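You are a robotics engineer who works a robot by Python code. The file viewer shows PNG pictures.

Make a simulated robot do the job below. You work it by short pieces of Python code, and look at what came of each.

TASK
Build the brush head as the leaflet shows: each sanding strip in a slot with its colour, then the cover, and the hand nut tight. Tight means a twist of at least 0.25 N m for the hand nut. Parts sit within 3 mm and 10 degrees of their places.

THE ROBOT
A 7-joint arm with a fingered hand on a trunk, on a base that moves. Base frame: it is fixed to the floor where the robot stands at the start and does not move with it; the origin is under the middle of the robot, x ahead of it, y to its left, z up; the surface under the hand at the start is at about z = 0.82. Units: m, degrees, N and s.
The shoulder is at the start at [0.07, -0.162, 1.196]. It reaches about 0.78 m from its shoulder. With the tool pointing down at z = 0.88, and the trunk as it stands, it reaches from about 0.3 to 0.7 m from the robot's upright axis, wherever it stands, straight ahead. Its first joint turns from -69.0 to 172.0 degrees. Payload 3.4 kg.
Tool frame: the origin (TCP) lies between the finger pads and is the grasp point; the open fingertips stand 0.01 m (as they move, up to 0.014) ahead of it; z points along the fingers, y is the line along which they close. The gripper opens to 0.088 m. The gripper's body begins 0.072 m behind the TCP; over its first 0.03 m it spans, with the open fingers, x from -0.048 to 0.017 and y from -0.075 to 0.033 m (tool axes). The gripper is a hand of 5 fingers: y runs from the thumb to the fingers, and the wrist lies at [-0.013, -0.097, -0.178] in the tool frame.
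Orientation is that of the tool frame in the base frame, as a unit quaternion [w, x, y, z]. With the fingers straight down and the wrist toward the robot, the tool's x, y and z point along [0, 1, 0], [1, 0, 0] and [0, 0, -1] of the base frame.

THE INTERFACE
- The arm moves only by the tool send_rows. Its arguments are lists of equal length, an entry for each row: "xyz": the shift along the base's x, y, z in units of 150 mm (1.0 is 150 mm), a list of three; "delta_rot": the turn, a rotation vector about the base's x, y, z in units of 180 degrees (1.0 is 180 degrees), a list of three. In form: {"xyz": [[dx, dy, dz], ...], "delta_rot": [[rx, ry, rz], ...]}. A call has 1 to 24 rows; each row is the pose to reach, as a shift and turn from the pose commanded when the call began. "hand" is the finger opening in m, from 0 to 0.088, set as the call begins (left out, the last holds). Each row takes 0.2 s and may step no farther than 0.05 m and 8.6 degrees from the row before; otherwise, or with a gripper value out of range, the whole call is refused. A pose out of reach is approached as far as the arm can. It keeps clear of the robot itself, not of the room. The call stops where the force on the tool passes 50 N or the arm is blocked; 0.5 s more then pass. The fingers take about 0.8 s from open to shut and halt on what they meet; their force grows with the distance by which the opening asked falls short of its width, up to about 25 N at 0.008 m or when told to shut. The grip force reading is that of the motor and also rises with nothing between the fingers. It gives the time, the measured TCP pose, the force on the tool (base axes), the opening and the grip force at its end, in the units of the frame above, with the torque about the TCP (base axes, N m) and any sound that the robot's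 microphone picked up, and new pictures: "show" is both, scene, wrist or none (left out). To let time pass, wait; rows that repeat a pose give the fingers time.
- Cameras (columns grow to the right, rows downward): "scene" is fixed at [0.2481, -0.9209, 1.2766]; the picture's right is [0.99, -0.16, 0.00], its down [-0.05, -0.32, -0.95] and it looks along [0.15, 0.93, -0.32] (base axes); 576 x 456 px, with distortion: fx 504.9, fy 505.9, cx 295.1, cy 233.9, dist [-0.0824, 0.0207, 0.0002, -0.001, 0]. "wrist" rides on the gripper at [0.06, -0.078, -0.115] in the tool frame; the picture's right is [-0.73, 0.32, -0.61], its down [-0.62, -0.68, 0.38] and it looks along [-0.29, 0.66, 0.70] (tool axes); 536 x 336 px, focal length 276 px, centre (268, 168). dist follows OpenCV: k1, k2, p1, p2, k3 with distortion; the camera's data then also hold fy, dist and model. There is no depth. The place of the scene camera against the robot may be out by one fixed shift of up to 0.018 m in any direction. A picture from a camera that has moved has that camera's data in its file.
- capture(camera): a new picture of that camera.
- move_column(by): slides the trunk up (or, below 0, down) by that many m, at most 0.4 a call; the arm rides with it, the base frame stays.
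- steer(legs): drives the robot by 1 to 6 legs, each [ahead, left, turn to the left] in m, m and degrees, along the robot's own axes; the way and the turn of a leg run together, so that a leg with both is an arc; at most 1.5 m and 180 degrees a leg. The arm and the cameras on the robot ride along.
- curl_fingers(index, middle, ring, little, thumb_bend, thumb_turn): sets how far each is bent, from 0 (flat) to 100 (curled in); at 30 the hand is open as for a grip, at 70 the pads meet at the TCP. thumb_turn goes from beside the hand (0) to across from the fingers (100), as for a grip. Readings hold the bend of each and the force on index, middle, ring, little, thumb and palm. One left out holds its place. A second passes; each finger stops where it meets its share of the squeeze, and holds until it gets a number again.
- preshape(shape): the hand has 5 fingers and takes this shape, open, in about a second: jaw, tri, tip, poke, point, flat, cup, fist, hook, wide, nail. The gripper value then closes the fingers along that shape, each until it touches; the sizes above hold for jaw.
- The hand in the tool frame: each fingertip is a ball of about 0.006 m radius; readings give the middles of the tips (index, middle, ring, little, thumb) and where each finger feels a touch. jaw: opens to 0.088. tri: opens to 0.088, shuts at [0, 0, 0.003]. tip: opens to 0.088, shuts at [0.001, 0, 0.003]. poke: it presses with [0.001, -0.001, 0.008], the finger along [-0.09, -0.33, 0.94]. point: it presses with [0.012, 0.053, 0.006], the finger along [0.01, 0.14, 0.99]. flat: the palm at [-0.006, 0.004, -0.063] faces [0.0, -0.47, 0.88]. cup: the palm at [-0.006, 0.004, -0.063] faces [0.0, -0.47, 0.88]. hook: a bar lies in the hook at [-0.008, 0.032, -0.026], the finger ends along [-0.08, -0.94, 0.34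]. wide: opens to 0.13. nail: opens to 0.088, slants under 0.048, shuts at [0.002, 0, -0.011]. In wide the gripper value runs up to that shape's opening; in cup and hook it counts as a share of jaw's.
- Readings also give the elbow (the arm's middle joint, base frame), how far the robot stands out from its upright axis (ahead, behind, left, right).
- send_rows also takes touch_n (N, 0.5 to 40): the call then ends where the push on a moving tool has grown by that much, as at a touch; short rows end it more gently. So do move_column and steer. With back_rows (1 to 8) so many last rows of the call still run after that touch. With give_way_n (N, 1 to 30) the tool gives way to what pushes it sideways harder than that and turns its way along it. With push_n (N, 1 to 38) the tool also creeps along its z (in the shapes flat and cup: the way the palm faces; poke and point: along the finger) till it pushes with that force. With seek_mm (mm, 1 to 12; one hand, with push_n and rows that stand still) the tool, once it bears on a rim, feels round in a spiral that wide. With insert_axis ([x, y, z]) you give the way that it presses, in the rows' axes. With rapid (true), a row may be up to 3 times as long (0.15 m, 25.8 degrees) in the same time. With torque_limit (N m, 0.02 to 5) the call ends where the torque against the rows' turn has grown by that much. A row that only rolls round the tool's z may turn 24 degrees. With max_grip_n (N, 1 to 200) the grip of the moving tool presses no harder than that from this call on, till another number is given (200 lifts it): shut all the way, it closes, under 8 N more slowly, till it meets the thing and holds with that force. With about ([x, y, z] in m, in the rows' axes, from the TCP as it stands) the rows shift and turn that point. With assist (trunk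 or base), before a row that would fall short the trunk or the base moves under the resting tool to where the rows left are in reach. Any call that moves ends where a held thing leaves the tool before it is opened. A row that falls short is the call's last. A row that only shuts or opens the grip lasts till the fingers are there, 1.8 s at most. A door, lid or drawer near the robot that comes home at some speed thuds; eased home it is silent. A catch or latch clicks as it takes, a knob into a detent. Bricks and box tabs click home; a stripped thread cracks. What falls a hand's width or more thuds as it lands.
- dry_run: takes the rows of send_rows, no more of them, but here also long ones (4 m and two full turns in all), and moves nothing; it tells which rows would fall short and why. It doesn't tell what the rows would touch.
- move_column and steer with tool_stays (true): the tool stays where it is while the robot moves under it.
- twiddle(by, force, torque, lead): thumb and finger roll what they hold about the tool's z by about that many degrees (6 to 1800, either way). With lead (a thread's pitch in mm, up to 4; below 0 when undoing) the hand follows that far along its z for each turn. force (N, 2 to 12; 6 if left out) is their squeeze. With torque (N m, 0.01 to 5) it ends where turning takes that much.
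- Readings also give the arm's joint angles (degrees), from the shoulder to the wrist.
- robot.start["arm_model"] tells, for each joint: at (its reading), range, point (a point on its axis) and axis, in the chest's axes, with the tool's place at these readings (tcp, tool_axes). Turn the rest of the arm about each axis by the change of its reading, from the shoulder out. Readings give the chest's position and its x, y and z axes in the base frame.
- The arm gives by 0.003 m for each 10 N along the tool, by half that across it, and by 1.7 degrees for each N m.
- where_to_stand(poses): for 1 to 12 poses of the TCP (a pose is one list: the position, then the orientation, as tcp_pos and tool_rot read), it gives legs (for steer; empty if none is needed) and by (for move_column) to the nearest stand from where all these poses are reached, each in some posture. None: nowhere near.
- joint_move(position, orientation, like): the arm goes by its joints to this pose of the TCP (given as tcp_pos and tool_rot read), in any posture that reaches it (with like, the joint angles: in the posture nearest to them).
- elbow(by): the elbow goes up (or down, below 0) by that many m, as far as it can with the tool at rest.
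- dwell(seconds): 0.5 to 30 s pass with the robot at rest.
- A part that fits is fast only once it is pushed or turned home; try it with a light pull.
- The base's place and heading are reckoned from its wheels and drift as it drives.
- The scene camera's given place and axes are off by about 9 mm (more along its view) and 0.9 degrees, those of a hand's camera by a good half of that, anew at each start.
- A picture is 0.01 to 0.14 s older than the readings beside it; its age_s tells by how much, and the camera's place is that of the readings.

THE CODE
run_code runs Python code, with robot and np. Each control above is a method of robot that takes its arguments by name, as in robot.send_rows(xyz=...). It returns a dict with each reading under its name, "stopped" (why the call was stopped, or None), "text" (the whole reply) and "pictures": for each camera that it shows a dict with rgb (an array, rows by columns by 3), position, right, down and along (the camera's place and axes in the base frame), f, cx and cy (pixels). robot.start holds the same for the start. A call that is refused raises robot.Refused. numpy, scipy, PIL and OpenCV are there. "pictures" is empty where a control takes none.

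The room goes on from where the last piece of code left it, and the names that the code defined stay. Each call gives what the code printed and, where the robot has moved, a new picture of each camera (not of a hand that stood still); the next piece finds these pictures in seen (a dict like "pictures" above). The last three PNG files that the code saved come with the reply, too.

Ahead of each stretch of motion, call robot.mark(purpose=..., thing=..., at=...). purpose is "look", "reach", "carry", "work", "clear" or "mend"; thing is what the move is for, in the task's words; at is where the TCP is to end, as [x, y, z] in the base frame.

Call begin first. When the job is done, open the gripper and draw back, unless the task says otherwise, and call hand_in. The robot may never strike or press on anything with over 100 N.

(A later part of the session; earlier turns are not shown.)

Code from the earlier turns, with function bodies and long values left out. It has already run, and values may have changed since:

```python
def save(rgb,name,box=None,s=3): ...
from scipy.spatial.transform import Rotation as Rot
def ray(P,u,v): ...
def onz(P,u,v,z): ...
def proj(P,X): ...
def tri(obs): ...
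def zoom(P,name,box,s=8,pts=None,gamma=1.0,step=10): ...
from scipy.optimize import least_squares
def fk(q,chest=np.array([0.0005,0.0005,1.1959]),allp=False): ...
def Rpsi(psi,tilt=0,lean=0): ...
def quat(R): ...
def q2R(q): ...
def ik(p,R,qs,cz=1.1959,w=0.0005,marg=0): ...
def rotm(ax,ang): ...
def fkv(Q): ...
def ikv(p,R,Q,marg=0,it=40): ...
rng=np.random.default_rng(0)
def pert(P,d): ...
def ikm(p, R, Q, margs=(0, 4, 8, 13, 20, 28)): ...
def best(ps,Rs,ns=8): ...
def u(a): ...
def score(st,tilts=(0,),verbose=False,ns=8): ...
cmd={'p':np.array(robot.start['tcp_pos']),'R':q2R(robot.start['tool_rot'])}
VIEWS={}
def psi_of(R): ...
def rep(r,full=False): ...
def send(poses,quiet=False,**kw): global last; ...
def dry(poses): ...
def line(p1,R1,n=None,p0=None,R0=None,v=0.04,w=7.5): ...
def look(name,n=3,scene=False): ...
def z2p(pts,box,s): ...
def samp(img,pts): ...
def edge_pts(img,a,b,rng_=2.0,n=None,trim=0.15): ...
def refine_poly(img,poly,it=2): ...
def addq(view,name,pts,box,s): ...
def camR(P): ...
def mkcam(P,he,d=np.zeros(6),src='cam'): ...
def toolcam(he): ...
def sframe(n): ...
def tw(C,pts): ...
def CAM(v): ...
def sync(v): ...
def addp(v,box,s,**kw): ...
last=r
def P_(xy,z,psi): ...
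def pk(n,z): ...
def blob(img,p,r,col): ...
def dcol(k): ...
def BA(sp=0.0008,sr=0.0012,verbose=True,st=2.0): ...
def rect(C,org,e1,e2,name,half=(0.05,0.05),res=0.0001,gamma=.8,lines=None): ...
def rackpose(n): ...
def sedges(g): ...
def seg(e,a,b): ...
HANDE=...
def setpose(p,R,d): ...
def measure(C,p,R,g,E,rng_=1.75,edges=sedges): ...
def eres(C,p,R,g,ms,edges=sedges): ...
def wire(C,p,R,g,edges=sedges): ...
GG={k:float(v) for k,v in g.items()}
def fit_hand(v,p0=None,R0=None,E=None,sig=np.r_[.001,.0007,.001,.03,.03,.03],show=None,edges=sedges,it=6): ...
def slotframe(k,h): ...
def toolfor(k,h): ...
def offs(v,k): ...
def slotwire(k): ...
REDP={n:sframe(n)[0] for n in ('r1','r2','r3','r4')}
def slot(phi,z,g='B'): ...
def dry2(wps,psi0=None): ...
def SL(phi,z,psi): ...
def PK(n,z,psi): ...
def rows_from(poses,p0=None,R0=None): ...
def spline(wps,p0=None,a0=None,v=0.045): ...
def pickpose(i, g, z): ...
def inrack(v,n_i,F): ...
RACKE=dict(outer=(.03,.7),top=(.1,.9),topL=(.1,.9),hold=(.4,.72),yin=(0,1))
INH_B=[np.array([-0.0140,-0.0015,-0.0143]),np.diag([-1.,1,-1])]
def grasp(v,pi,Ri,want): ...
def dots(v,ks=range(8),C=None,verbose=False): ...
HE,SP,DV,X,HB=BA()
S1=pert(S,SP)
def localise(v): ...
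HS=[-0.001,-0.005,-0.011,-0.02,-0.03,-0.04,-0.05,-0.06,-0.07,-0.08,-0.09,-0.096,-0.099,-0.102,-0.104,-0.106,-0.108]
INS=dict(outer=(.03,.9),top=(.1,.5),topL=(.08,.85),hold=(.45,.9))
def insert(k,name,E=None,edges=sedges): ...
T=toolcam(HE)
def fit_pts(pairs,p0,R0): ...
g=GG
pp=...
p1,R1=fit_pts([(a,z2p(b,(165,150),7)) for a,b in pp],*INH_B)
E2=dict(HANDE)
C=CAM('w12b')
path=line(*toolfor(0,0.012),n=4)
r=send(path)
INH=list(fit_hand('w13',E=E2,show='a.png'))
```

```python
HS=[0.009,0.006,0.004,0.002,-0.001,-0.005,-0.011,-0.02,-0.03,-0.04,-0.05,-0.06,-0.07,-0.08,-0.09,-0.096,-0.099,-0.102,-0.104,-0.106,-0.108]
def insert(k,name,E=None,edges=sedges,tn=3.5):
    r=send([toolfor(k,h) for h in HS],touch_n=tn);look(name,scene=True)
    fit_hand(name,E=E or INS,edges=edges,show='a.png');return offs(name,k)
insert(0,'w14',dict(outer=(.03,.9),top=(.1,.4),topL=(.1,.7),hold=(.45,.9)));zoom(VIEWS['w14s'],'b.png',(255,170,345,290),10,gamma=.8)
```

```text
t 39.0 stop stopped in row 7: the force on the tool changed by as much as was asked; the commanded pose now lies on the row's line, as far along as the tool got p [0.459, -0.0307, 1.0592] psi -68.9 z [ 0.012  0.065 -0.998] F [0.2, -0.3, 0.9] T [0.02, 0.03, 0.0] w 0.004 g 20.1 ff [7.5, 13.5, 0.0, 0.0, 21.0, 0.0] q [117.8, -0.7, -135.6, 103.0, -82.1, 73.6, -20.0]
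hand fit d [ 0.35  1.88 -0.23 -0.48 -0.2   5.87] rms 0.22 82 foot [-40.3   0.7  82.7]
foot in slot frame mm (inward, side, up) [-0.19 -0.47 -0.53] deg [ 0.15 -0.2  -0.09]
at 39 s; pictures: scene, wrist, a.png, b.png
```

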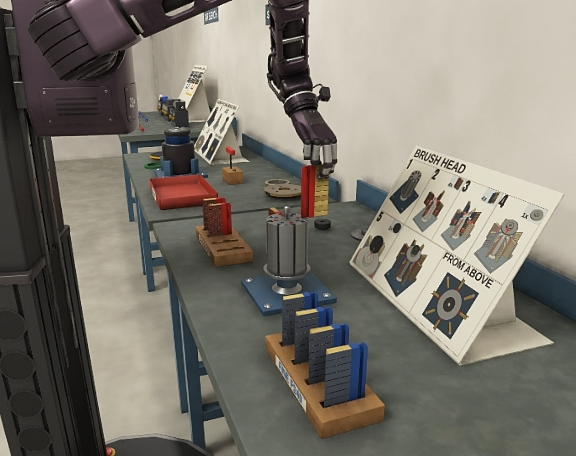

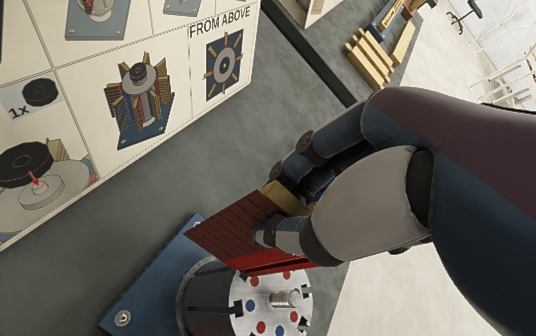

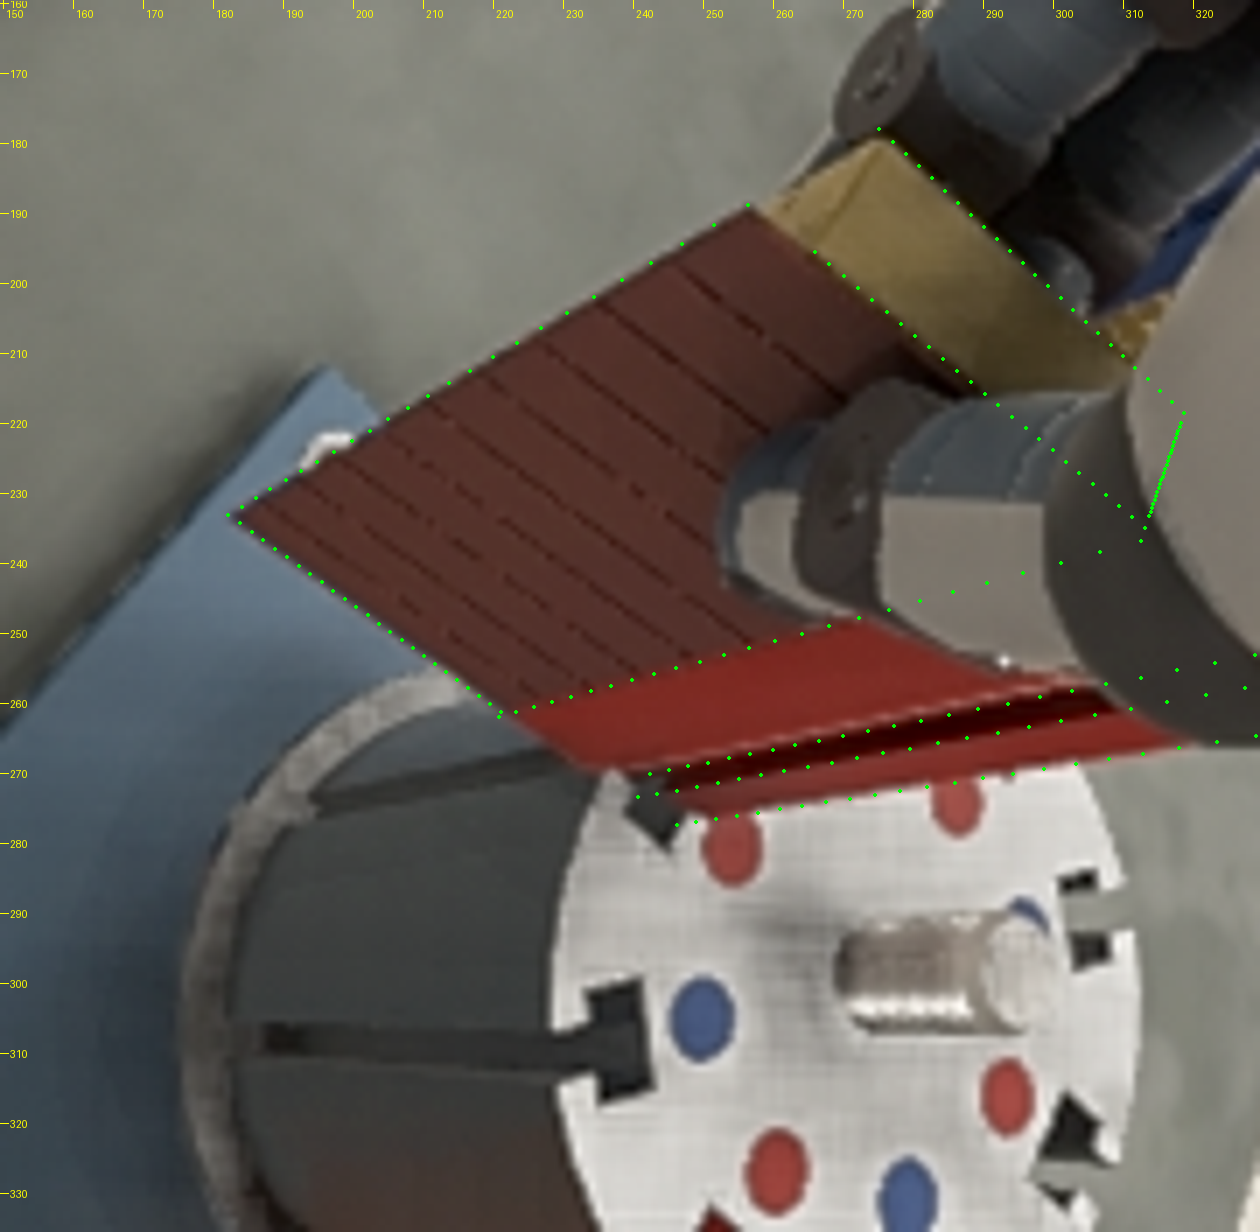

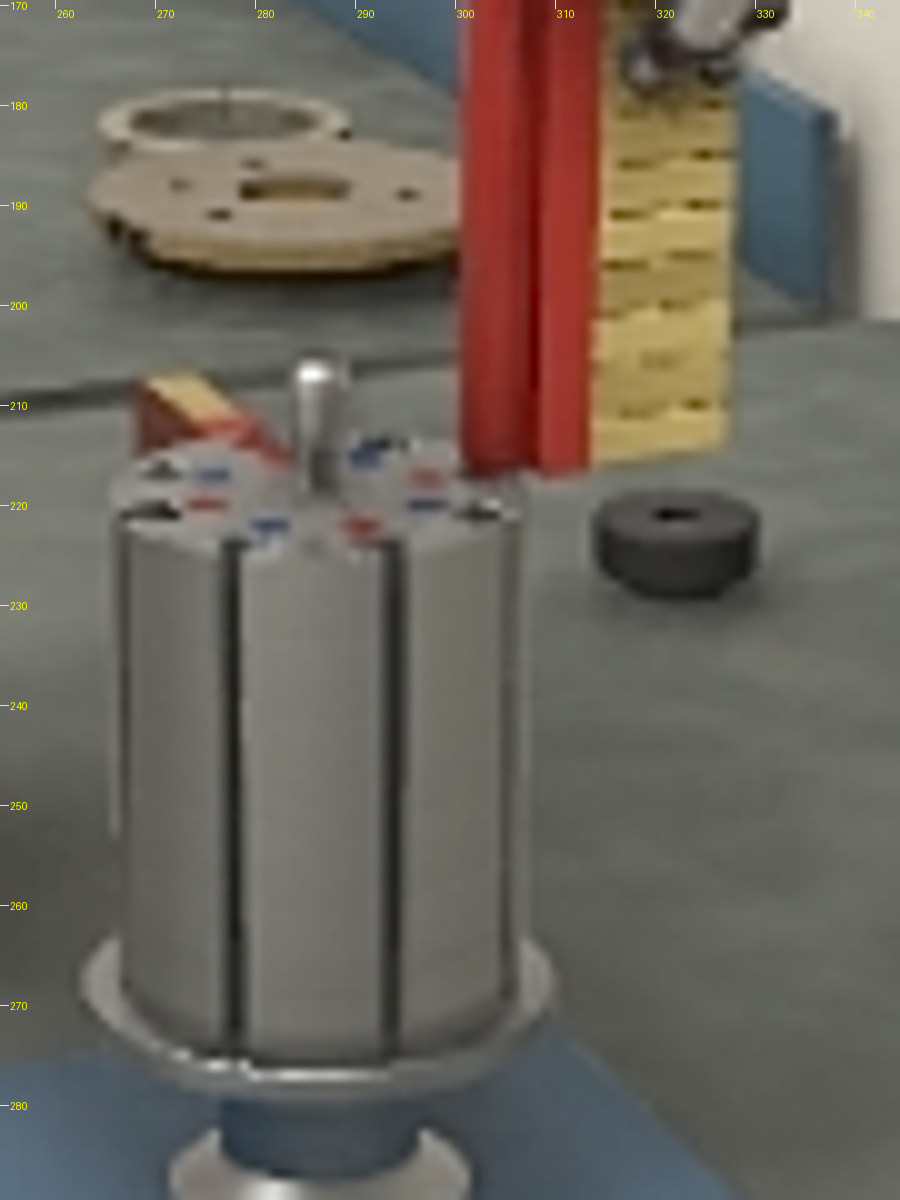

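```python
E2=dict(HANDE);E2['top']=(.1,.4);E2['topL']=(.1,.75)
p1,R1=fit_hand('w14',E=dict(outer=(.03,.9),top=(.1,.4),topL=(.1,.7),hold=(.45,.9)))
INH=list(fit_hand('w14',p1,R1,E2));localise('w14');offs('w14',0);print(np.degrees(Rot.from_matrix(INH_B[1].T@INH[1]).as_rotvec()))
print(last['fingertips'],last['touch'],last['bend'])
import time
for i in range(3):
    time.sleep(0.5);r=robot.capture(camera='wrist');VIEWS['tmp']=dict(r['pictures']['wrist']);print(r['taken'],r['text'][:60]);fit_hand('tmp',E=E2)
```

```text
hand fit d [ 0.35  1.88 -0.23 -0.48 -0.2   5.87] rms 0.22 82 foot [-40.3   0.7  82.7]
hand fit d [-0.15 -0.04  0.26  0.03 -0.03  0.36] rms 0.2 171 foot [-40.2   0.8  82.4]
dots [1, 4] shift [ 0.89 -0.86]
foot in slot frame mm (inward, side, up) [ 0.06  2.05 -0.68] deg [-0.32 -0.43  6.13]
[ 2.8884 -2.4402 -2.3869]
[[0.0069, 0.0086, 0.0034], [-0.0069, 0.0076, 0.0016], [-0.0212, -0.0038, -0.055], [-0.0314, -0.0046, -0.0586], [-0.0011, -0.0108, 0.0026]] [[0.0068, 0.0052, 0.0033], [-0.0073, 0.0036, 0.0025], None, None, [-0.001, -0.0076, 0.003]] [69.0, 70.0, 100.0, 100.0, 69.0, 100.0]
 taken
hand fit d [-0.03 -0.04  0.06  0.02 -0.01  0.03] rms 0.2 171 foot [-40.2   0.8  82.3]
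 taken
hand fit d [-0.04 -0.05  0.08  0.02 -0.01  0.04] rms 0.2 171 foot [-40.2   0.8  82.3]
 taken
hand fit d [-0.04 -0.04  0.07  0.02 -0.02  0.03] rms 0.2 171 foot [-40.2   0.8  82.3]
at 39 s; pictures: none, as the robot has not moved
```

```python
sync('w14')
robot.mark(purpose='mend',thing='red sanding strip',at=toolfor(0,0.004)[0].tolist())
p,R=toolfor(0,0.004)
send([(cmd['p']+[0,0,.003],cmd['R'])]+line(p,R,3,p0=cmd['p']+[0,0,.003]));look('w15')
INH=list(fit_hand('w15',E=E2));localise('w15');e=offs('w15',0);sync('w15');print(last['fingertips'])
HS=[0.002,-0.001,-0.005,-0.011,-0.02,-0.03,-0.04,-0.05,-0.06,-0.07,-0.08,-0.09,-0.096,-0.099,-0.102,-0.104,-0.106,-0.108]
def insert(k,name,E=None,edges=sedges,tn=3.5,hs=None):
    global INH
    robot.mark(purpose='carry',thing=dcol(k)+' sanding strip',at=toolfor(k,-0.1)[0].tolist())
    r=send([toolfor(k,h) for h in hs or HS],touch_n=tn);look(name,scene=True)
    INH=list(fit_hand(name,E=E or INS,edges=edges,show='a.png'));return offs(name,k)
INS=dict(outer=(.03,.9),top=(.1,.4),topL=(.1,.7),hold=(.45,.9),bottom=(.2,.9))
if np.linalg.norm(e[:2])<0.0016:
    insert(0,'w16');zoom(VIEWS['w16s'],'b.png',(255,170,345,290),10,gamma=.8)
```

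```text
actual-cmd mm [ 1.3 -0.6  0.7] deg [-0.01 -0.11 -0.01]
t 40.2 stop None p [0.4596, -0.0312, 1.0644] psi -74.8 z [ 0.034  0.063 -0.997] F [0.2, -0.3, -0.3] T [0.0, -0.01, 0.01] w 0.004 g 20.3 ff [7.4, 13.2, 0.1, 0.1, 20.7, 0.0] q [117.8, -1.1, -135.1, 101.3, -79.0, 75.6, -16.6]
hand fit d [ 0.52 -0.07 -0.52  0.25  1.5   0.29] rms 0.21 172 foot [-38.1   1.4  83.5]
dots [1, 2, 3, 4] shift [1.36 0.18]
foot in slot frame mm (inward, side, up) [-2.6   0.19  1.84] deg [0.22 1.81 0.49]
actual-cmd mm [-0.   0.4 -0.9] deg [ 0.1  -0.29  0.19]
[[0.0069, 0.0086, 0.0034], [-0.0069, 0.0076, 0.0016], [-0.0212, -0.0038, -0.055], [-0.0314, -0.0046, -0.0586], [-0.0011, -0.0108, 0.0026]]
at 40 s; pictures: scene, wrist
```

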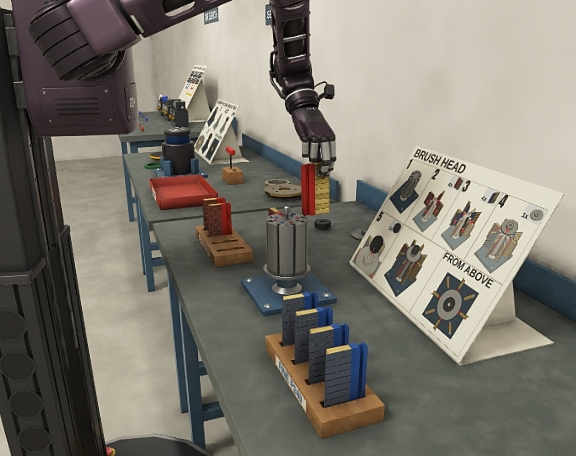

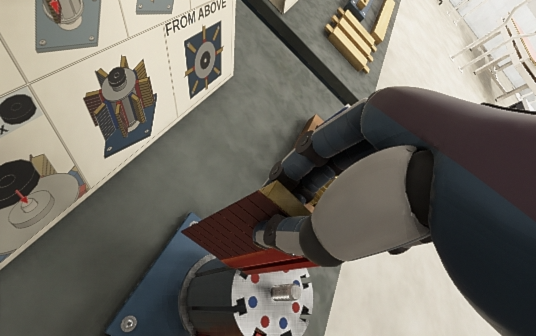

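```python
insert(0,'w16',hs=[0.0035,0.0035]+HS);zoom(VIEWS['w16s'],'b.png',(255,170,345,290),10,gamma=.8)
```

```text
t 46.1 stop stopped in row 19: the force on the tool changed by as much as was asked; the commanded pose now lies on the row's line, as far along as the tool got p [0.4593, -0.0337, 0.9596] psi -75.5 z [ 0.001  0.057 -0.998] F [0.2, 0.0, 0.3] T [0.0, 0.01, -0.02] w 0.0052 g 19.9 ff [6.8, 12.9, 0.0, 0.0, 20.6, 0.0] q [98.9, -1.3, -136.2, 92.1, -91.0, 76.3, -13.1]
hand fit d [-0.13 -0.08 -0.42 -0.31  0.18 -2.83] rms 0.18 99 foot [-37.6  -0.2  84.1]
foot in slot frame mm (inward, side, up) [   1.32    1.06 -100.74] deg [-0.3  -0.08 -2.87]
at 46 s; pictures: scene, wrist, a.png, b.png
```

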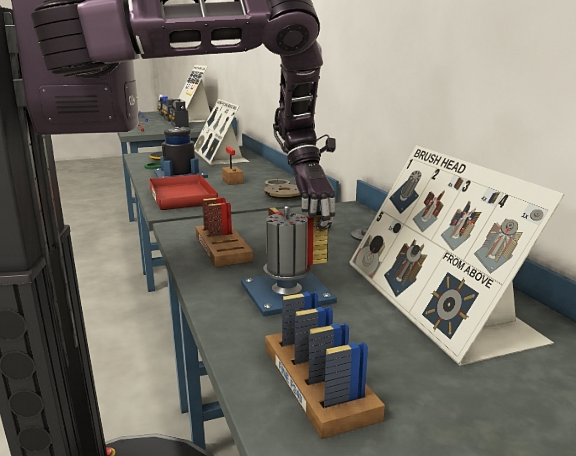

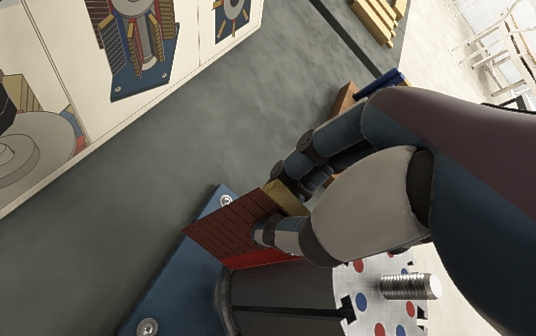

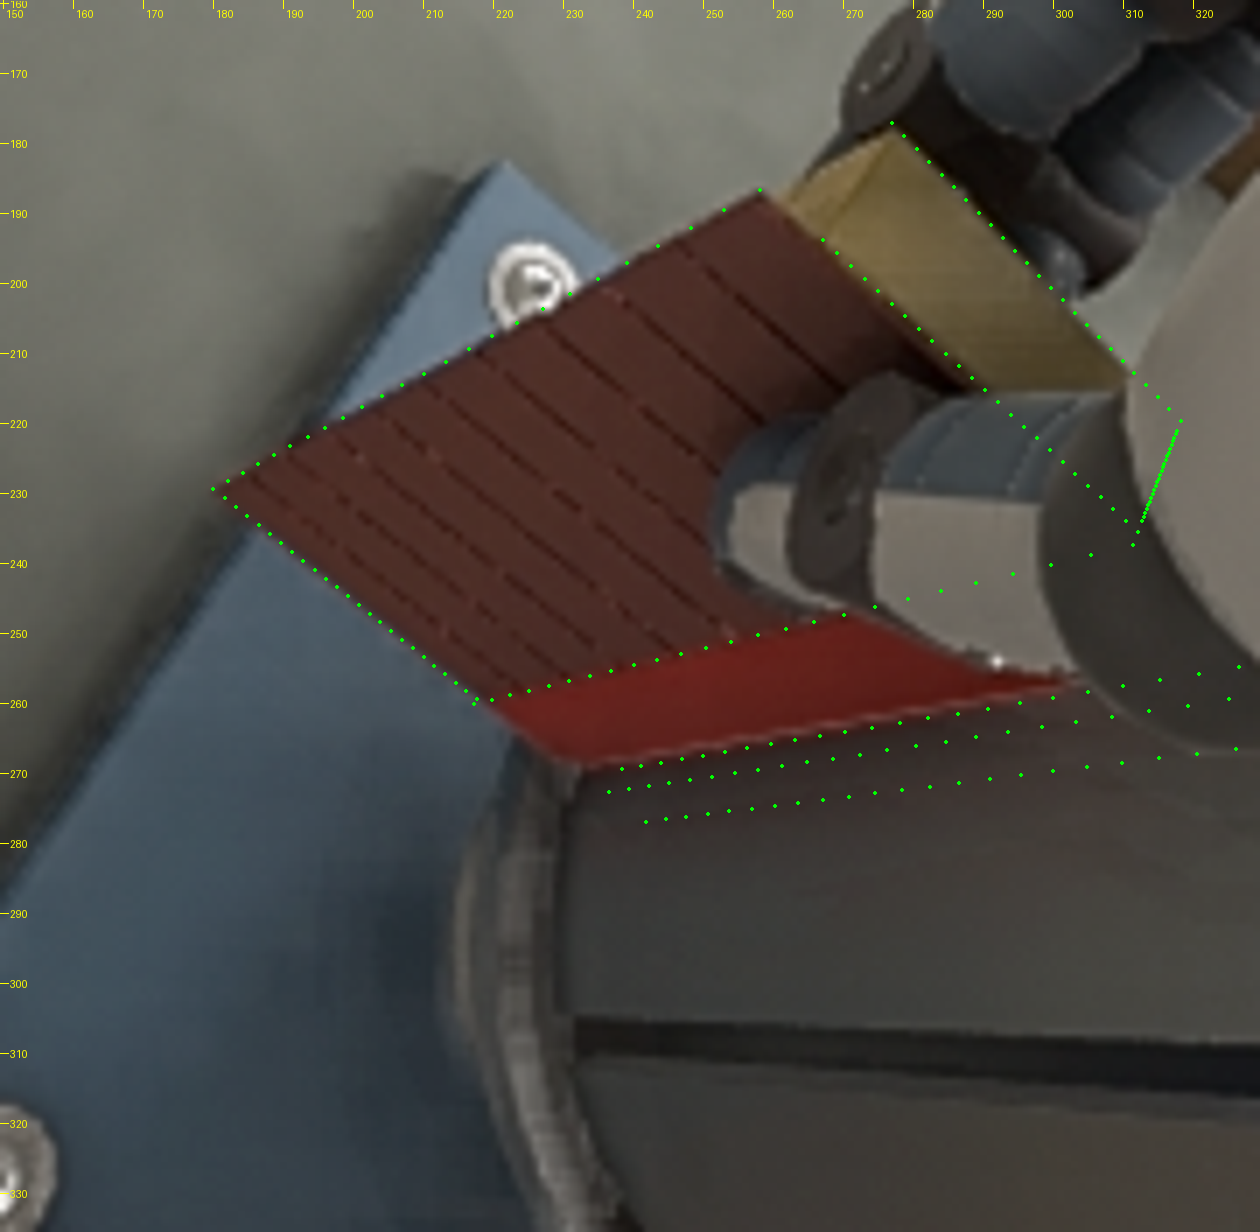

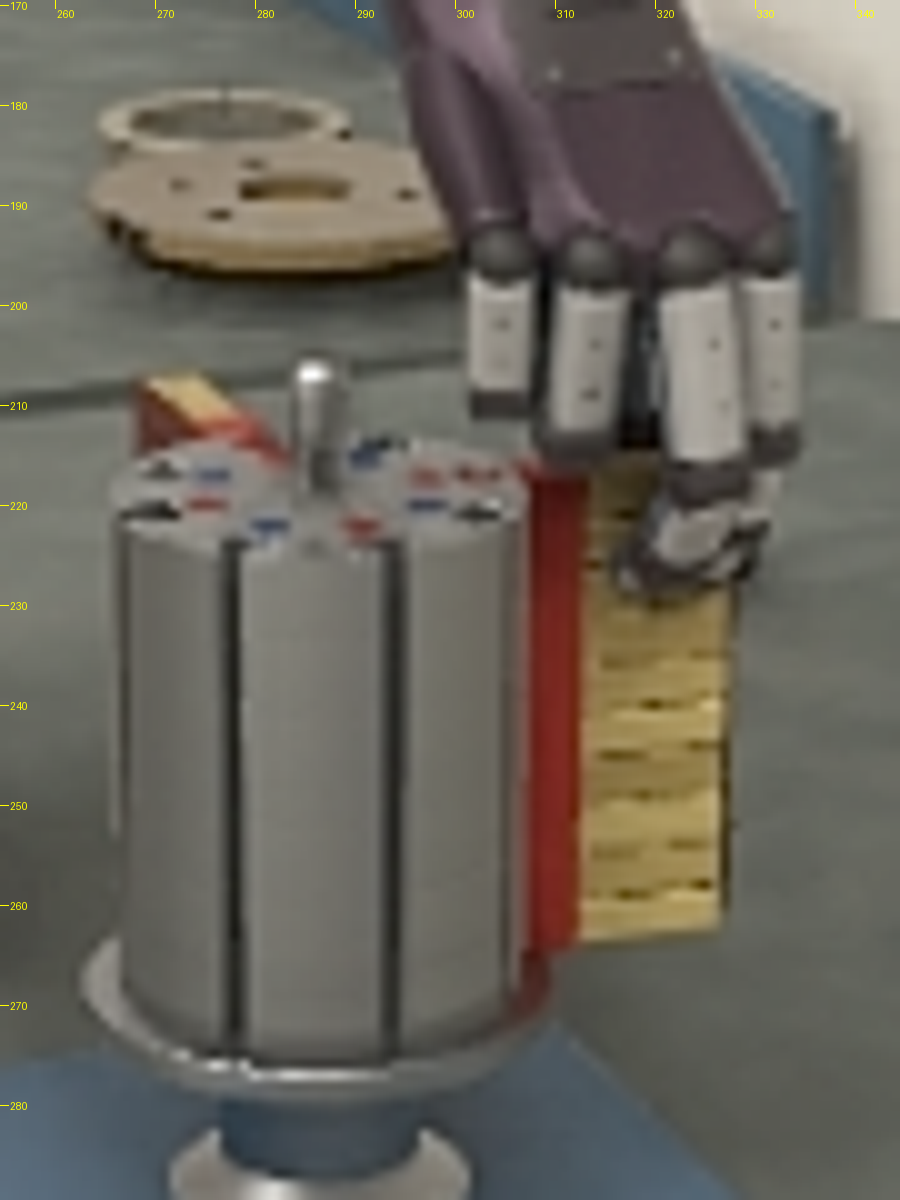

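```python
def release(v,thing,up=0.04):
    sync(v);p0=cmd['p'].copy();R0=cmd['R'];a0=psi_of(R0)
    robot.mark(purpose='clear',thing=thing,at=(p0+[0,0,up]).tolist())
    return send([(p0,R0),(p0+[0,0,.012],R0),(p0+[0,0,up],R0 if np.degrees(Rot.from_matrix(R0@Rpsi(a0).T).magnitude())>8 else Rpsi(a0))],hand=0.032)
def sendlong(path,**kw):
    if len(path)<=24: return send(path,**kw)
    h=len(path)//2;r=send(path[:h],**kw)
    return r if r['stopped'] else send(path[h:])
p,psi=pickpose(REDP['r2'],'B',0.926)
wps=[((.41,-.01,1.035),-125),((.34,.06,1.03),-190),((.285,.19,0.995),-240),((p[0],p[1],0.96),psi-360),(p,psi-360)]
dry2([(cmd['p']+[0,0,.04],psi_of(cmd['R']))]+wps+[(p-[0,0,.016],psi-360),(p+[0,0,.1],psi-360),((.33,.05,1.1),-205),SL(-77,1.085,-167),SL(-77,.955,-167)])
```

```text
would fall short: row 5, 6, 7, 8 (row 5: joint 2, 7 at its end (1 is at the shoulder); short by 0.024 m and 6.0 degrees; another posture of the arm reaches the last pose; with assist the robot looks for a place from which the rows are in reach)
at 46 s; pictures: scene, wrist
```

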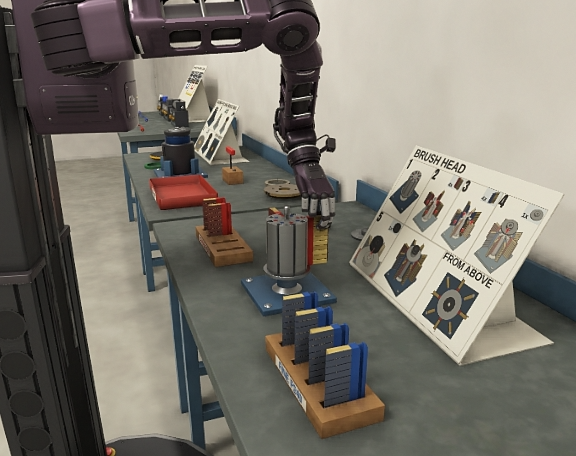

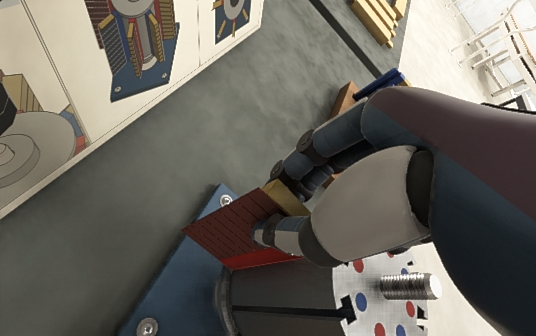

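```python
p1,_=pickpose(REDP['r1'],'B',0.926)
tail=[((p[0],p[1],0.965),psi-360),(p-[0,0,.016],psi-360),(p+[0,0,.1],psi-360),((.33,.05,1.1),-205),SL(-77,1.085,-167),SL(-77,.955,-167),SL(-77,1.03,-167),((.32,.08,1.03),-215),((p1[0],p1[1],0.965),psi-360),(p1-[0,0,.016],psi-360),(p1+[0,0,.1],psi-360),SL(193,1.085,-257),SL(193,.955,-257)]
for mid in ([((.39,-.03,1.04),-167),((.33,.09,1.02),-212)],[((.41,-.03,1.04),-130),((.35,.0,1.04),-190)],[((.38,.0,1.04),-150),((.3,.1,1.02),-205)],[((.41,-.02,1.035),-130),((.35,.05,1.03),-190),((.3,.15,1.0),-240)],[((.41,-.02,1.035),-130),((.36,.03,1.03),-200),((.31,.12,1.0),-250)],[((.41,-.02,1.035),-130),((.33,.08,1.03),-185),((.28,.18,1.0),-215)]):
    dry2([(cmd['p']+[0,0,.04],psi_of(cmd['R']))]+mid+tail)
```

```text
would fall short: row 4, 5, 6, 12, 13, 14, 15 (row 4: joint 2, 7 at its end (1 is at the shoulder); short by 0.024 m and 6.0 degrees; another posture of the arm reaches the last pose; with assist the robot looks for a place from which the rows are in reach)
would fall short: row 4, 5, 6, 12, 13, 14, 15 (row 4: joint 2, 7 at its end (1 is at the shoulder); short by 0.026 m and 6.0 degrees; another posture of the arm reaches the last pose; with assist the robot looks for a place from which the rows are in reach)
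would fall short: row 4, 5, 6, 12, 13, 14, 15 (row 4: joint 2, 7 at its end (1 is at the shoulder); short by 0.021 m and 7.0 degrees; another posture of the arm reaches the last pose; with assist the robot looks for a place from which the rows are in reach)
would fall short: row 5, 6, 7, 13, 14, 15, 16 (row 5: joint 2, 7 at its end (1 is at the shoulder); short by 0.036 m and 6.0 degrees; another posture of the arm reaches the last pose; with assist the robot looks for a place from which the rows are in reach)
would fall short: row 5 (row 5: the arm would meet the robot's body; short by 0.054 m and 2.0 degrees; another posture of the arm reaches the last pose; with assist the robot looks for a place from which the rows are in reach)
would fall short: row 7, 13, 14, 15, 16 (row 7: joint 6, 7 at its end (1 is at the shoulder); short by 0.021 m and 0.0 degrees; another posture of the arm reaches the last pose; with assist the robot looks for a place from which the rows are in reach)
at 46 s; pictures: scene, wrist
```

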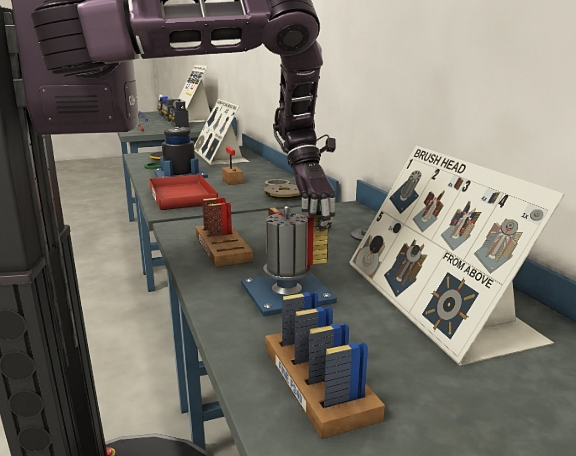

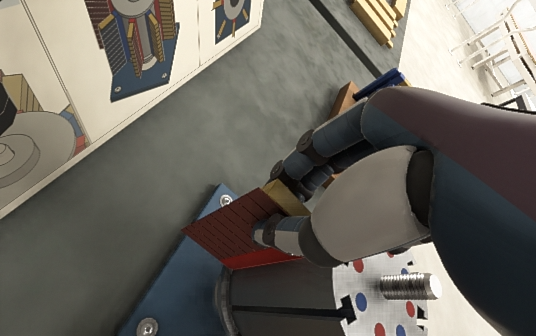

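```python
def chest(): return np.array(last['chest position'])
def posture(p,R,seed,n=60,spread=25):
    Q=np.array(seed)+rng.normal(0,spread,(n,7));m,Q=ikm(np.tile(np.array(p)-chest(),(n,1)),np.tile(R,(n,1,1)),Q)
    o=sorted(range(n),key=lambda i:(-min(m[i],13),np.abs(Q[i]-seed).sum()));return m[o[0]],Q[o[0]]
HANDPTS=np.array([[0.007,.022,.009],[-.007,.022,.009],[0,-.022,.009],[-.045,.03,-.02],[.02,.06,-.06],[-.048,.04,-.07],[.075,-.09,-.115],[-.013,-.097,-.178]])
def jpath(qa,qb,n=11):
    for s in np.linspace(0,1,n):
        q=qa+(qb-qa)*s;a,B=fk(q,chest());pts=a+HANDPTS@B.T
        print(round(s,1),a.round(3),'psi %.0f'%psi_of(B),'z',B[:,2].round(2),'low %.3f'%pts[:,2].min(),'elbow',fk(q,chest(),True)[3].round(2))
qn=np.array(last['joint angles'])
pa=cmd['p']+[0,0,.07];m,qa=posture(pa,Rpsi(-75),qn,spread=2);print(m,qa.round())
pb=np.r_[p[:2],1.0];m,qb=posture(pb,Rpsi(psi),[80,-5,-115,95,60,-35,10]);print(m,qb.round())
jpath(qa,qb)
def track(wps,q,n=6,cz=None):
    # own continuation along waypoints, keeping joint margins as large as it can
    ch=chest().copy()
    if cz: ch[2]=cz
    q=np.array(q,float);a,B=fk(q,ch);prev=(a,psi_of(B)+360*np.round((wps[0][1]-psi_of(B))/360))
    for P1,a1 in wps:
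        worst=99
        for s in np.arange(1,n+1)/n:
            P=prev[0]+(np.array(P1)-prev[0])*s;a=prev[1]+(a1-prev[1])*s
            m,Q=ikm((P-ch)[None],Rpsi(a)[None],q[None],margs=(0,3,6,10));q=Q[0];worst=min(worst,m[0])
        print(np.round(P1,3),round(a1),'margin',worst,q.round());prev=(np.array(P1),a1)
    return q
qe=track([(a,b+360) for a,b in tail],qb)
```

```text
4.0 [ 111.   -4. -137.   96.  -80.   77.  -17.]
13.0 [  80.   -9. -107.  101.   67.  -41.   16.]
0.0 [ 0.459 -0.034  1.03 ] psi -75 z [ 0. -0. -1.] low 1.021 elbow [ 0.36 -0.12  1.39]
0.1 [0.395 0.03  0.999] psi -88 z [-0.17  0.29 -0.94] low 0.983 elbow [ 0.37 -0.12  1.38]
0.2 [0.339 0.098 0.994] psi -107 z [-0.23  0.54 -0.81] low 0.974 elbow [ 0.37 -0.11  1.36]
0.3 [0.301 0.164 1.008] psi -133 z [-0.19  0.74 -0.64] low 0.986 elbow [ 0.37 -0.11  1.35]
0.4 [0.283 0.22  1.03 ] psi -158 z [-0.05  0.85 -0.52] low 1.010 elbow [ 0.37 -0.11  1.33]
0.5 [0.284 0.263 1.05 ] psi -179 z [ 0.12  0.87 -0.48] low 1.034 elbow [ 0.37 -0.1   1.32]
0.6 [0.295 0.29  1.059] psi 163 z [ 0.28  0.8  -0.53] low 1.047 elbow [ 0.37 -0.1   1.3 ]
0.7 [0.305 0.3   1.054] psi 146 z [ 0.37  0.66 -0.66] low 1.045 elbow [ 0.37 -0.1   1.29]
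0.8 [0.306 0.295 1.037] psi 129 z [ 0.35  0.46 -0.81] low 1.026 elbow [ 0.37 -0.09  1.27]
0.9 [0.29  0.277 1.016] psi 113 z [ 0.22  0.24 -0.95] low 1.004 elbow [ 0.37 -0.09  1.26]
1.0 [0.257 0.249 1.   ] psi 103 z [-0.  0. -1.] low 0.991 elbow [ 0.37 -0.09  1.24]
[0.257 0.249 0.965] 103 margin 10.0 [  76.  -10. -110.   98.   64.  -39.   15.]
[0.257 0.249 0.91 ] 103 margin 10.0 [  70.  -11. -115.   91.   61.  -34.   12.]
[0.257 0.249 1.026] 103 margin 10.0 [  83.   -9. -104.  103.   70.  -43.   17.]
[0.33 0.05 1.1 ] 155 margin 10.0 [ 94.  19. -99. 104. 129. -71. -79.]
[ 0.408 -0.113  1.085] 193 margin 0.0 [ 117.   15. -143.   92.  146.  -81. -151.]
[ 0.408 -0.113  0.955] 193 margin 0.0 [  97.   14. -141.   82.  135.  -73. -150.]
[ 0.408 -0.113  1.03 ] 193 margin 3.0 [ 108.   16. -140.   89.  139.  -78. -149.]
[0.32 0.08 1.03] 145 margin 6.0 [ 107.    4. -131.  103.  154.  -40.  -96.]
[0.246 0.3   0.965] 103 margin 6.0 [  67.  -17. -103.   87.   64.  -47.    7.]
[0.246 0.3   0.91 ] 103 margin 6.0 [  59.  -17. -105.   79.   61.  -44.    0.]
[0.246 0.3   1.026] 103 margin 6.0 [ 71. -17. -94.  93.  67. -55.   9.]
[ 0.326 -0.062  1.085] 103 margin 10.0 [ 80.  55. -87. 131. 102. -57. -33.]
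[ 0.326 -0.062  0.955] 103 margin 10.0 [ 65.  51. -96. 121.  87. -46. -42.]
at 46 s; pictures: none, as the robot has not moved
```

```python
pa=cmd['p']+[0,0,.11];m,qa=posture(pa,Rpsi(-75),qn,spread=2);print(m,qa.round())
pb=np.r_[p[:2],0.985];m,qb=posture(pb,Rpsi(psi),[80,-9,-107,101,67,-41,16],spread=3);print(m,qb.round())
jpath(qa,qb)
sync('w16');p0=cmd['p'].copy();R0=cmd['R'];a0=psi_of(R0)
robot.mark(purpose='clear',thing='red sanding strip',at=(p0+[0,0,.11]).tolist())
r=send([(p0,R0),(p0+[0,0,.012],R0),(p0+[0,0,.04],R0),(p0+[0,0,.08],Rpsi(a0)),(p0+[0,0,.11],Rpsi(a0))],hand=0.032)
jpath(np.array(r['joint angles']),qb,6)
```

```text
4.0 [ 118.   -4. -137.   98.  -75.   77.  -20.]
13.0 [  78.   -9. -108.  100.   66.  -41.   15.]
0.0 [ 0.459 -0.034  1.07 ] psi -75 z [ 0. -0. -1.] low 1.061 elbow [ 0.35 -0.12  1.43]
0.1 [0.399 0.03  1.032] psi -87 z [-0.16  0.29 -0.94] low 1.016 elbow [ 0.36 -0.12  1.41]
0.2 [0.345 0.099 1.021] psi -106 z [-0.23  0.55 -0.8 ] low 1.000 elbow [ 0.36 -0.11  1.39]
0.3 [0.308 0.164 1.028] psi -131 z [-0.18  0.75 -0.64] low 1.006 elbow [ 0.37 -0.11  1.37]
0.4 [0.291 0.22  1.045] psi -157 z [-0.05  0.86 -0.51] low 1.024 elbow [ 0.37 -0.11  1.35]
0.5 [0.291 0.262 1.059] psi -178 z [ 0.13  0.87 -0.47] low 1.042 elbow [ 0.37 -0.1   1.33]
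0.6 [0.301 0.289 1.062] psi 164 z [ 0.3   0.8  -0.52] low 1.049 elbow [ 0.37 -0.1   1.31]
0.7 [0.31  0.299 1.052] psi 146 z [ 0.39  0.66 -0.65] low 1.043 elbow [ 0.37 -0.1   1.29]
0.8 [0.31  0.294 1.031] psi 129 z [ 0.36  0.46 -0.81] low 1.020 elbow [ 0.37 -0.09  1.27]
0.9 [0.292 0.276 1.005] psi 114 z [ 0.23  0.23 -0.95] low 0.993 elbow [ 0.37 -0.09  1.25]
1.0 [0.257 0.249 0.985] psi 103 z [-0.  0. -1.] low 0.976 elbow [ 0.36 -0.09  1.23]
actual-cmd mm [ 0.1 -2.1  1. ] deg [0.01 0.12 0.12]
t 48.5 stop None p [0.462, -0.0335, 1.0687] psi -75.5 z [ 0.002  0.    -1.   ] F [1.0, 0.1, 0.2] T [-0.03, 0.0, 0.02] w 0.0329 g 0.1 ff [0.1, 0.0, 0.1, 0.0, 0.1, 0.0] q [115.2, -1.4, -133.3, 97.7, -78.6, 81.6, -19.1]
0.0 [ 0.462 -0.034  1.069] psi -76 z [ 0.01 -0.   -1.  ] low 1.060 elbow [ 0.36 -0.13  1.41]
0.2 [0.344 0.098 1.022] psi -106 z [-0.25  0.55 -0.8 ] low 1.002 elbow [ 0.37 -0.12  1.38]
0.4 [0.287 0.22  1.05 ] psi -157 z [-0.08  0.86 -0.5 ] low 1.030 elbow [ 0.38 -0.11  1.34]
0.6 [0.299 0.291 1.07 ] psi 164 z [ 0.27  0.82 -0.5 ] low 1.058 elbow [ 0.38 -0.1   1.3 ]
0.8 [0.311 0.297 1.035] psi 129 z [ 0.35  0.48 -0.8 ] low 1.024 elbow [ 0.37 -0.09  1.26]
1.0 [0.258 0.25  0.985] psi 103 z [-0.  0. -1.] low 0.976 elbow [ 0.36 -0.09  1.23]
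at 48 s; pictures: scene, wrist
```

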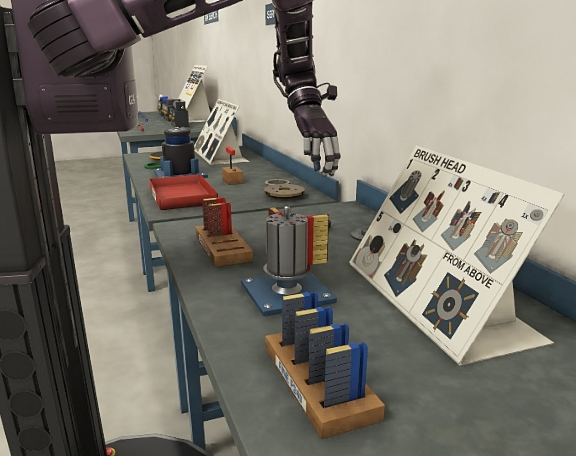

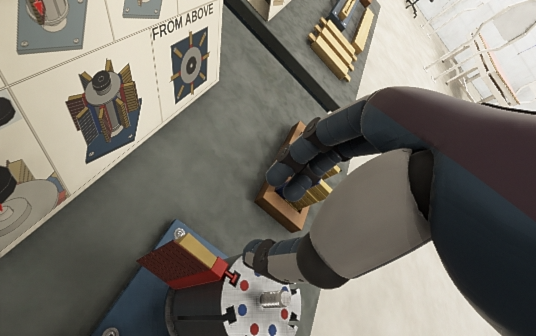

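```python
def jmove(p,R,like):
    global last
    r=robot.joint_move(position=[float(x) for x in p],orientation=[float(x) for x in quat(R)],like=[float(x) for x in like]);last=r;rep(r)
    cmd['p']=np.array(p,float) if not r['stopped'] else np.array(r['tcp_pos']);cmd['R']=R if not r['stopped'] else q2R(r['tool_rot']);return r
robot.mark(purpose='reach',thing='red sanding strip',at=[p[0],p[1],0.91])
pb=np.r_[p[:2],1.03];m,qb=posture(pb,Rpsi(psi),[83,-9,-104,103,70,-43,17],spread=2);print(m,qb.round())
r=jmove(pb,Rpsi(psi),qb)
if not r['stopped']:
    send([(np.r_[p[:2],z],Rpsi(psi)) for z in (1.0,0.965,0.94,0.926)]);look('w17',scene=True)
    pi,Ri=inrack('w17',*rackpose('r2'));print(pi)
    pi,Ri=fit_hand('w17',pi,Ri,RACKE,sig=np.r_[.002,.002,.001,.005,.005,.01],show='a.png');print(pi)
```

```text
13.0 [  84.   -9. -104.  104.   71.  -43.   17.]
t 51.5 stop None p [0.2572, 0.2491, 1.031] psi 102.4 z [-0.002  0.002 -1.   ] F [0.0, -0.3, 0.7] T [-0.03, 0.03, -0.01] w 0.0329 g 0.0 ff [0.1, 0.0, 0.0, 0.0, 0.1, 0.0] q [71.7, -7.0, -93.5, 103.8, 66.1, -56.6, 10.0]
t 52.7 stop None p [0.2566, 0.2504, 0.9244] psi 102.5 z [-0.     0.002 -1.   ] F [-0.8, -0.3, -0.2] T [-0.03, -0.01, -0.01] w 0.0329 g 0.0 ff [0.0, 0.0, 0.0, 0.0, 0.0, 0.0] q [51.6, -5.4, -93.6, 93.2, 54.5, -55.5, -4.3]
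[-0.0146 -0.0031 -0.0009]
hand fit d [-0.57  1.18 -0.04 -0.02  0.07 -0.23] rms 0.34 91 foot [-35.2  -2.1  99.2]
[-0.0141 -0.0019 -0.0009]
at 53 s; pictures: scene, wrist, a.png
```

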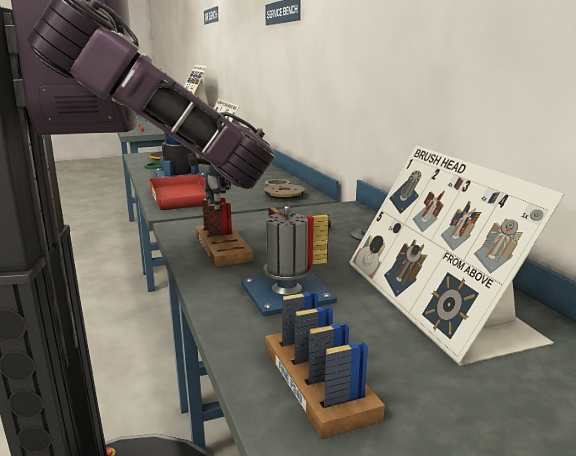

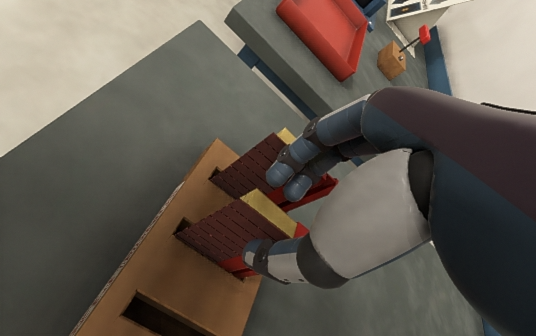

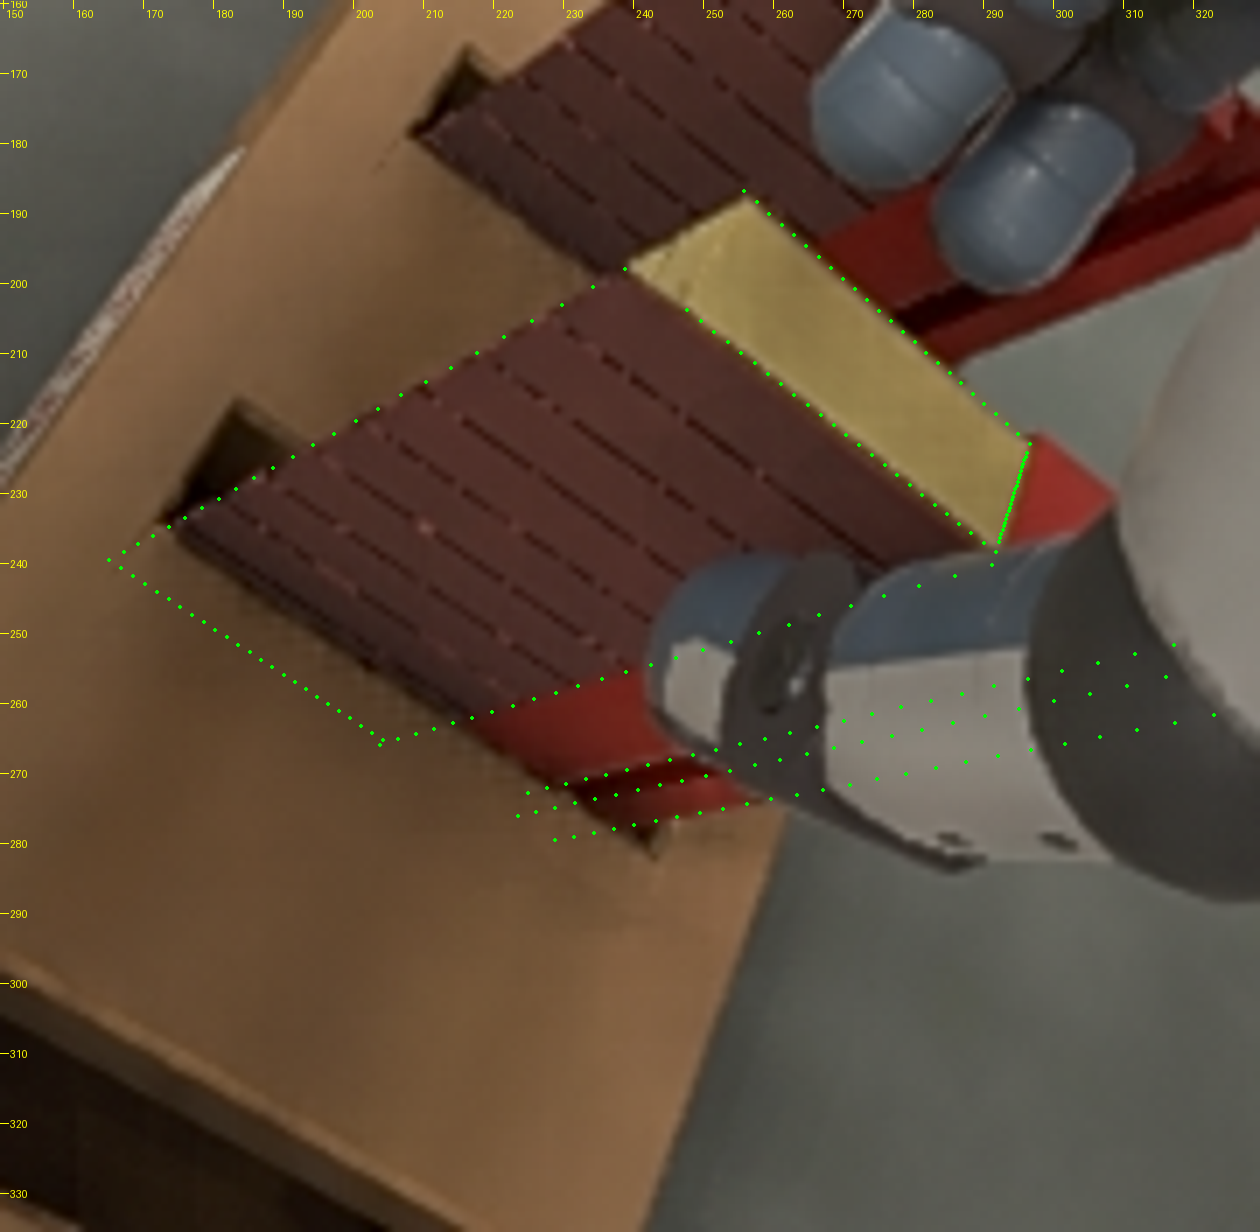

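```python
print(last['elbow'])
p1,_=pickpose(REDP['r1'],'B',0.91)
grasp('w17',pi,Ri,INH_B);print(last['elbow'])
assert last['gripper_width']>0.003 and min(last['finger forces'][:2])>2
INH_E=[np.array([-0.0148,-0.0010,-0.0143]),INH_B[1]@Rot.from_euler('y',1.7,degrees=True).as_matrix()]
INH=[INH_E[0].copy(),INH_E[1].copy()]
p,R=toolfor(4,0.013);p0=cmd['p'].copy()
def blend(path,R,n=5):
    a=psi_of(R);dR=Rot.from_matrix(Rpsi(a).T@R).as_rotvec();out=list(path)
    for j in range(1,n+1):
        P,Q=out[-j];out[-j]=(P,Q@Rot.from_rotvec(dR*(1-(j-1)/n)).as_matrix())
    return out
up=[(p0+[0,0,d],cmd['R']) for d in (0.012,0.035,0.075)]
path=up+blend(spline([(p0+[0.003,-0.012,.125],psi),((.29,.1,1.085),psi),(p,psi_of(R))],p0=up[-1][0],a0=psi),R);print(len(path))
dry(path+[toolfor(4,-.1)])
```

```text
[0.3083, -0.1059, 1.1061]
actual-cmd mm [-1.6  1.2 -1.2] deg [ 0.08 -0.   -0.03]
t 55.4 stop None p [0.2566, 0.2491, 0.9132] psi 102.5 z [-0.     0.002 -1.   ] F [-0.1, 0.9, 1.0] T [-0.02, -0.01, 0.01] w 0.0058 g 20.1 ff [7.7, 11.5, 0.1, 0.1, 19.3, 0.0] q [49.2, -5.3, -93.0, 91.5, 53.4, -55.3, -6.5]
[[0.0075, 0.0074, 0.0028], [-0.0045, 0.0072, 0.0034], None, None, [0.0014, -0.0053, 0.0021]]
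[0.3007, -0.1035, 1.1003]
12
every row is in reach
fingertips at the last pose, as now bent (base frame): [[0.317, -0.053, 0.96], [0.329, -0.05, 0.961], [0.347, -0.063, 1.014], [0.356, -0.062, 1.019], [0.327, -0.069, 0.961]]
at 55 s; pictures: scene, wrist
```

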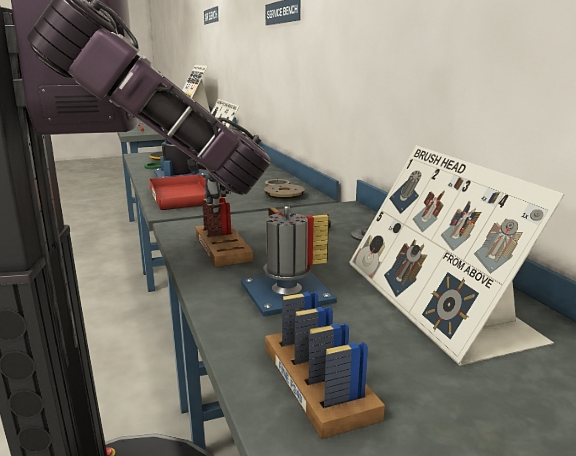

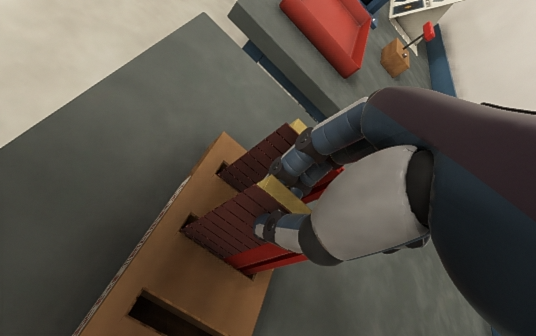

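```python
robot.mark(purpose='carry',thing='red sanding strip',at=toolfor(4,-.1)[0].tolist())
send(path);look('w18',scene=True);print(last['elbow'],last['fingertips'])
INH=list(fit_hand('w18',E=E2,sig=np.r_[.002,.002,.002,.04,.04,.06],it=8));INH=list(fit_hand('w18',E=E2,show='a.png'));localise('w18');e=offs('w18',4);sync('w18')
```

```text
t 58.3 stop None p [0.3232, -0.0613, 1.0779] psi 102.6 z [ 0.025  0.009 -1.   ] F [-0.2, -0.3, -0.9] T [-0.04, 0.01, 0.0] w 0.0059 g 20.6 ff [9.6, 9.8, 0.0, 0.0, 19.4, 0.0] q [67.2, 54.3, -73.7, 132.2, 95.2, -63.5, -30.8]
[0.2607, -0.3961, 1.2297] [[0.0064, 0.0093, 0.0032], [-0.0075, 0.0103, 0.0031], [-0.0206, -0.005, -0.0542], [-0.031, -0.0056, -0.0587], [0.0013, -0.0079, 0.0017]]
hand fit d [-0.09  1.57 -2.35 -2.11  0.84 -2.51] rms 0.22 187 foot [-31.4  -4.   88.8]
hand fit d [ 0.07  0.09 -0.12 -0.03  0.02 -0.05] rms 0.22 186 foot [-31.4  -4.   88.9]
dots [0, 5, 6, 7] shift [ 0.42 -1.63]
foot in slot frame mm (inward, side, up) [-2.34 -3.7  12.91] deg [-1.99  0.87 -2.53]
actual-cmd mm [-0.5 -1.1  2.6] deg [0.15 0.05 0.03]
at 58 s; pictures: scene, wrist, a.png
```

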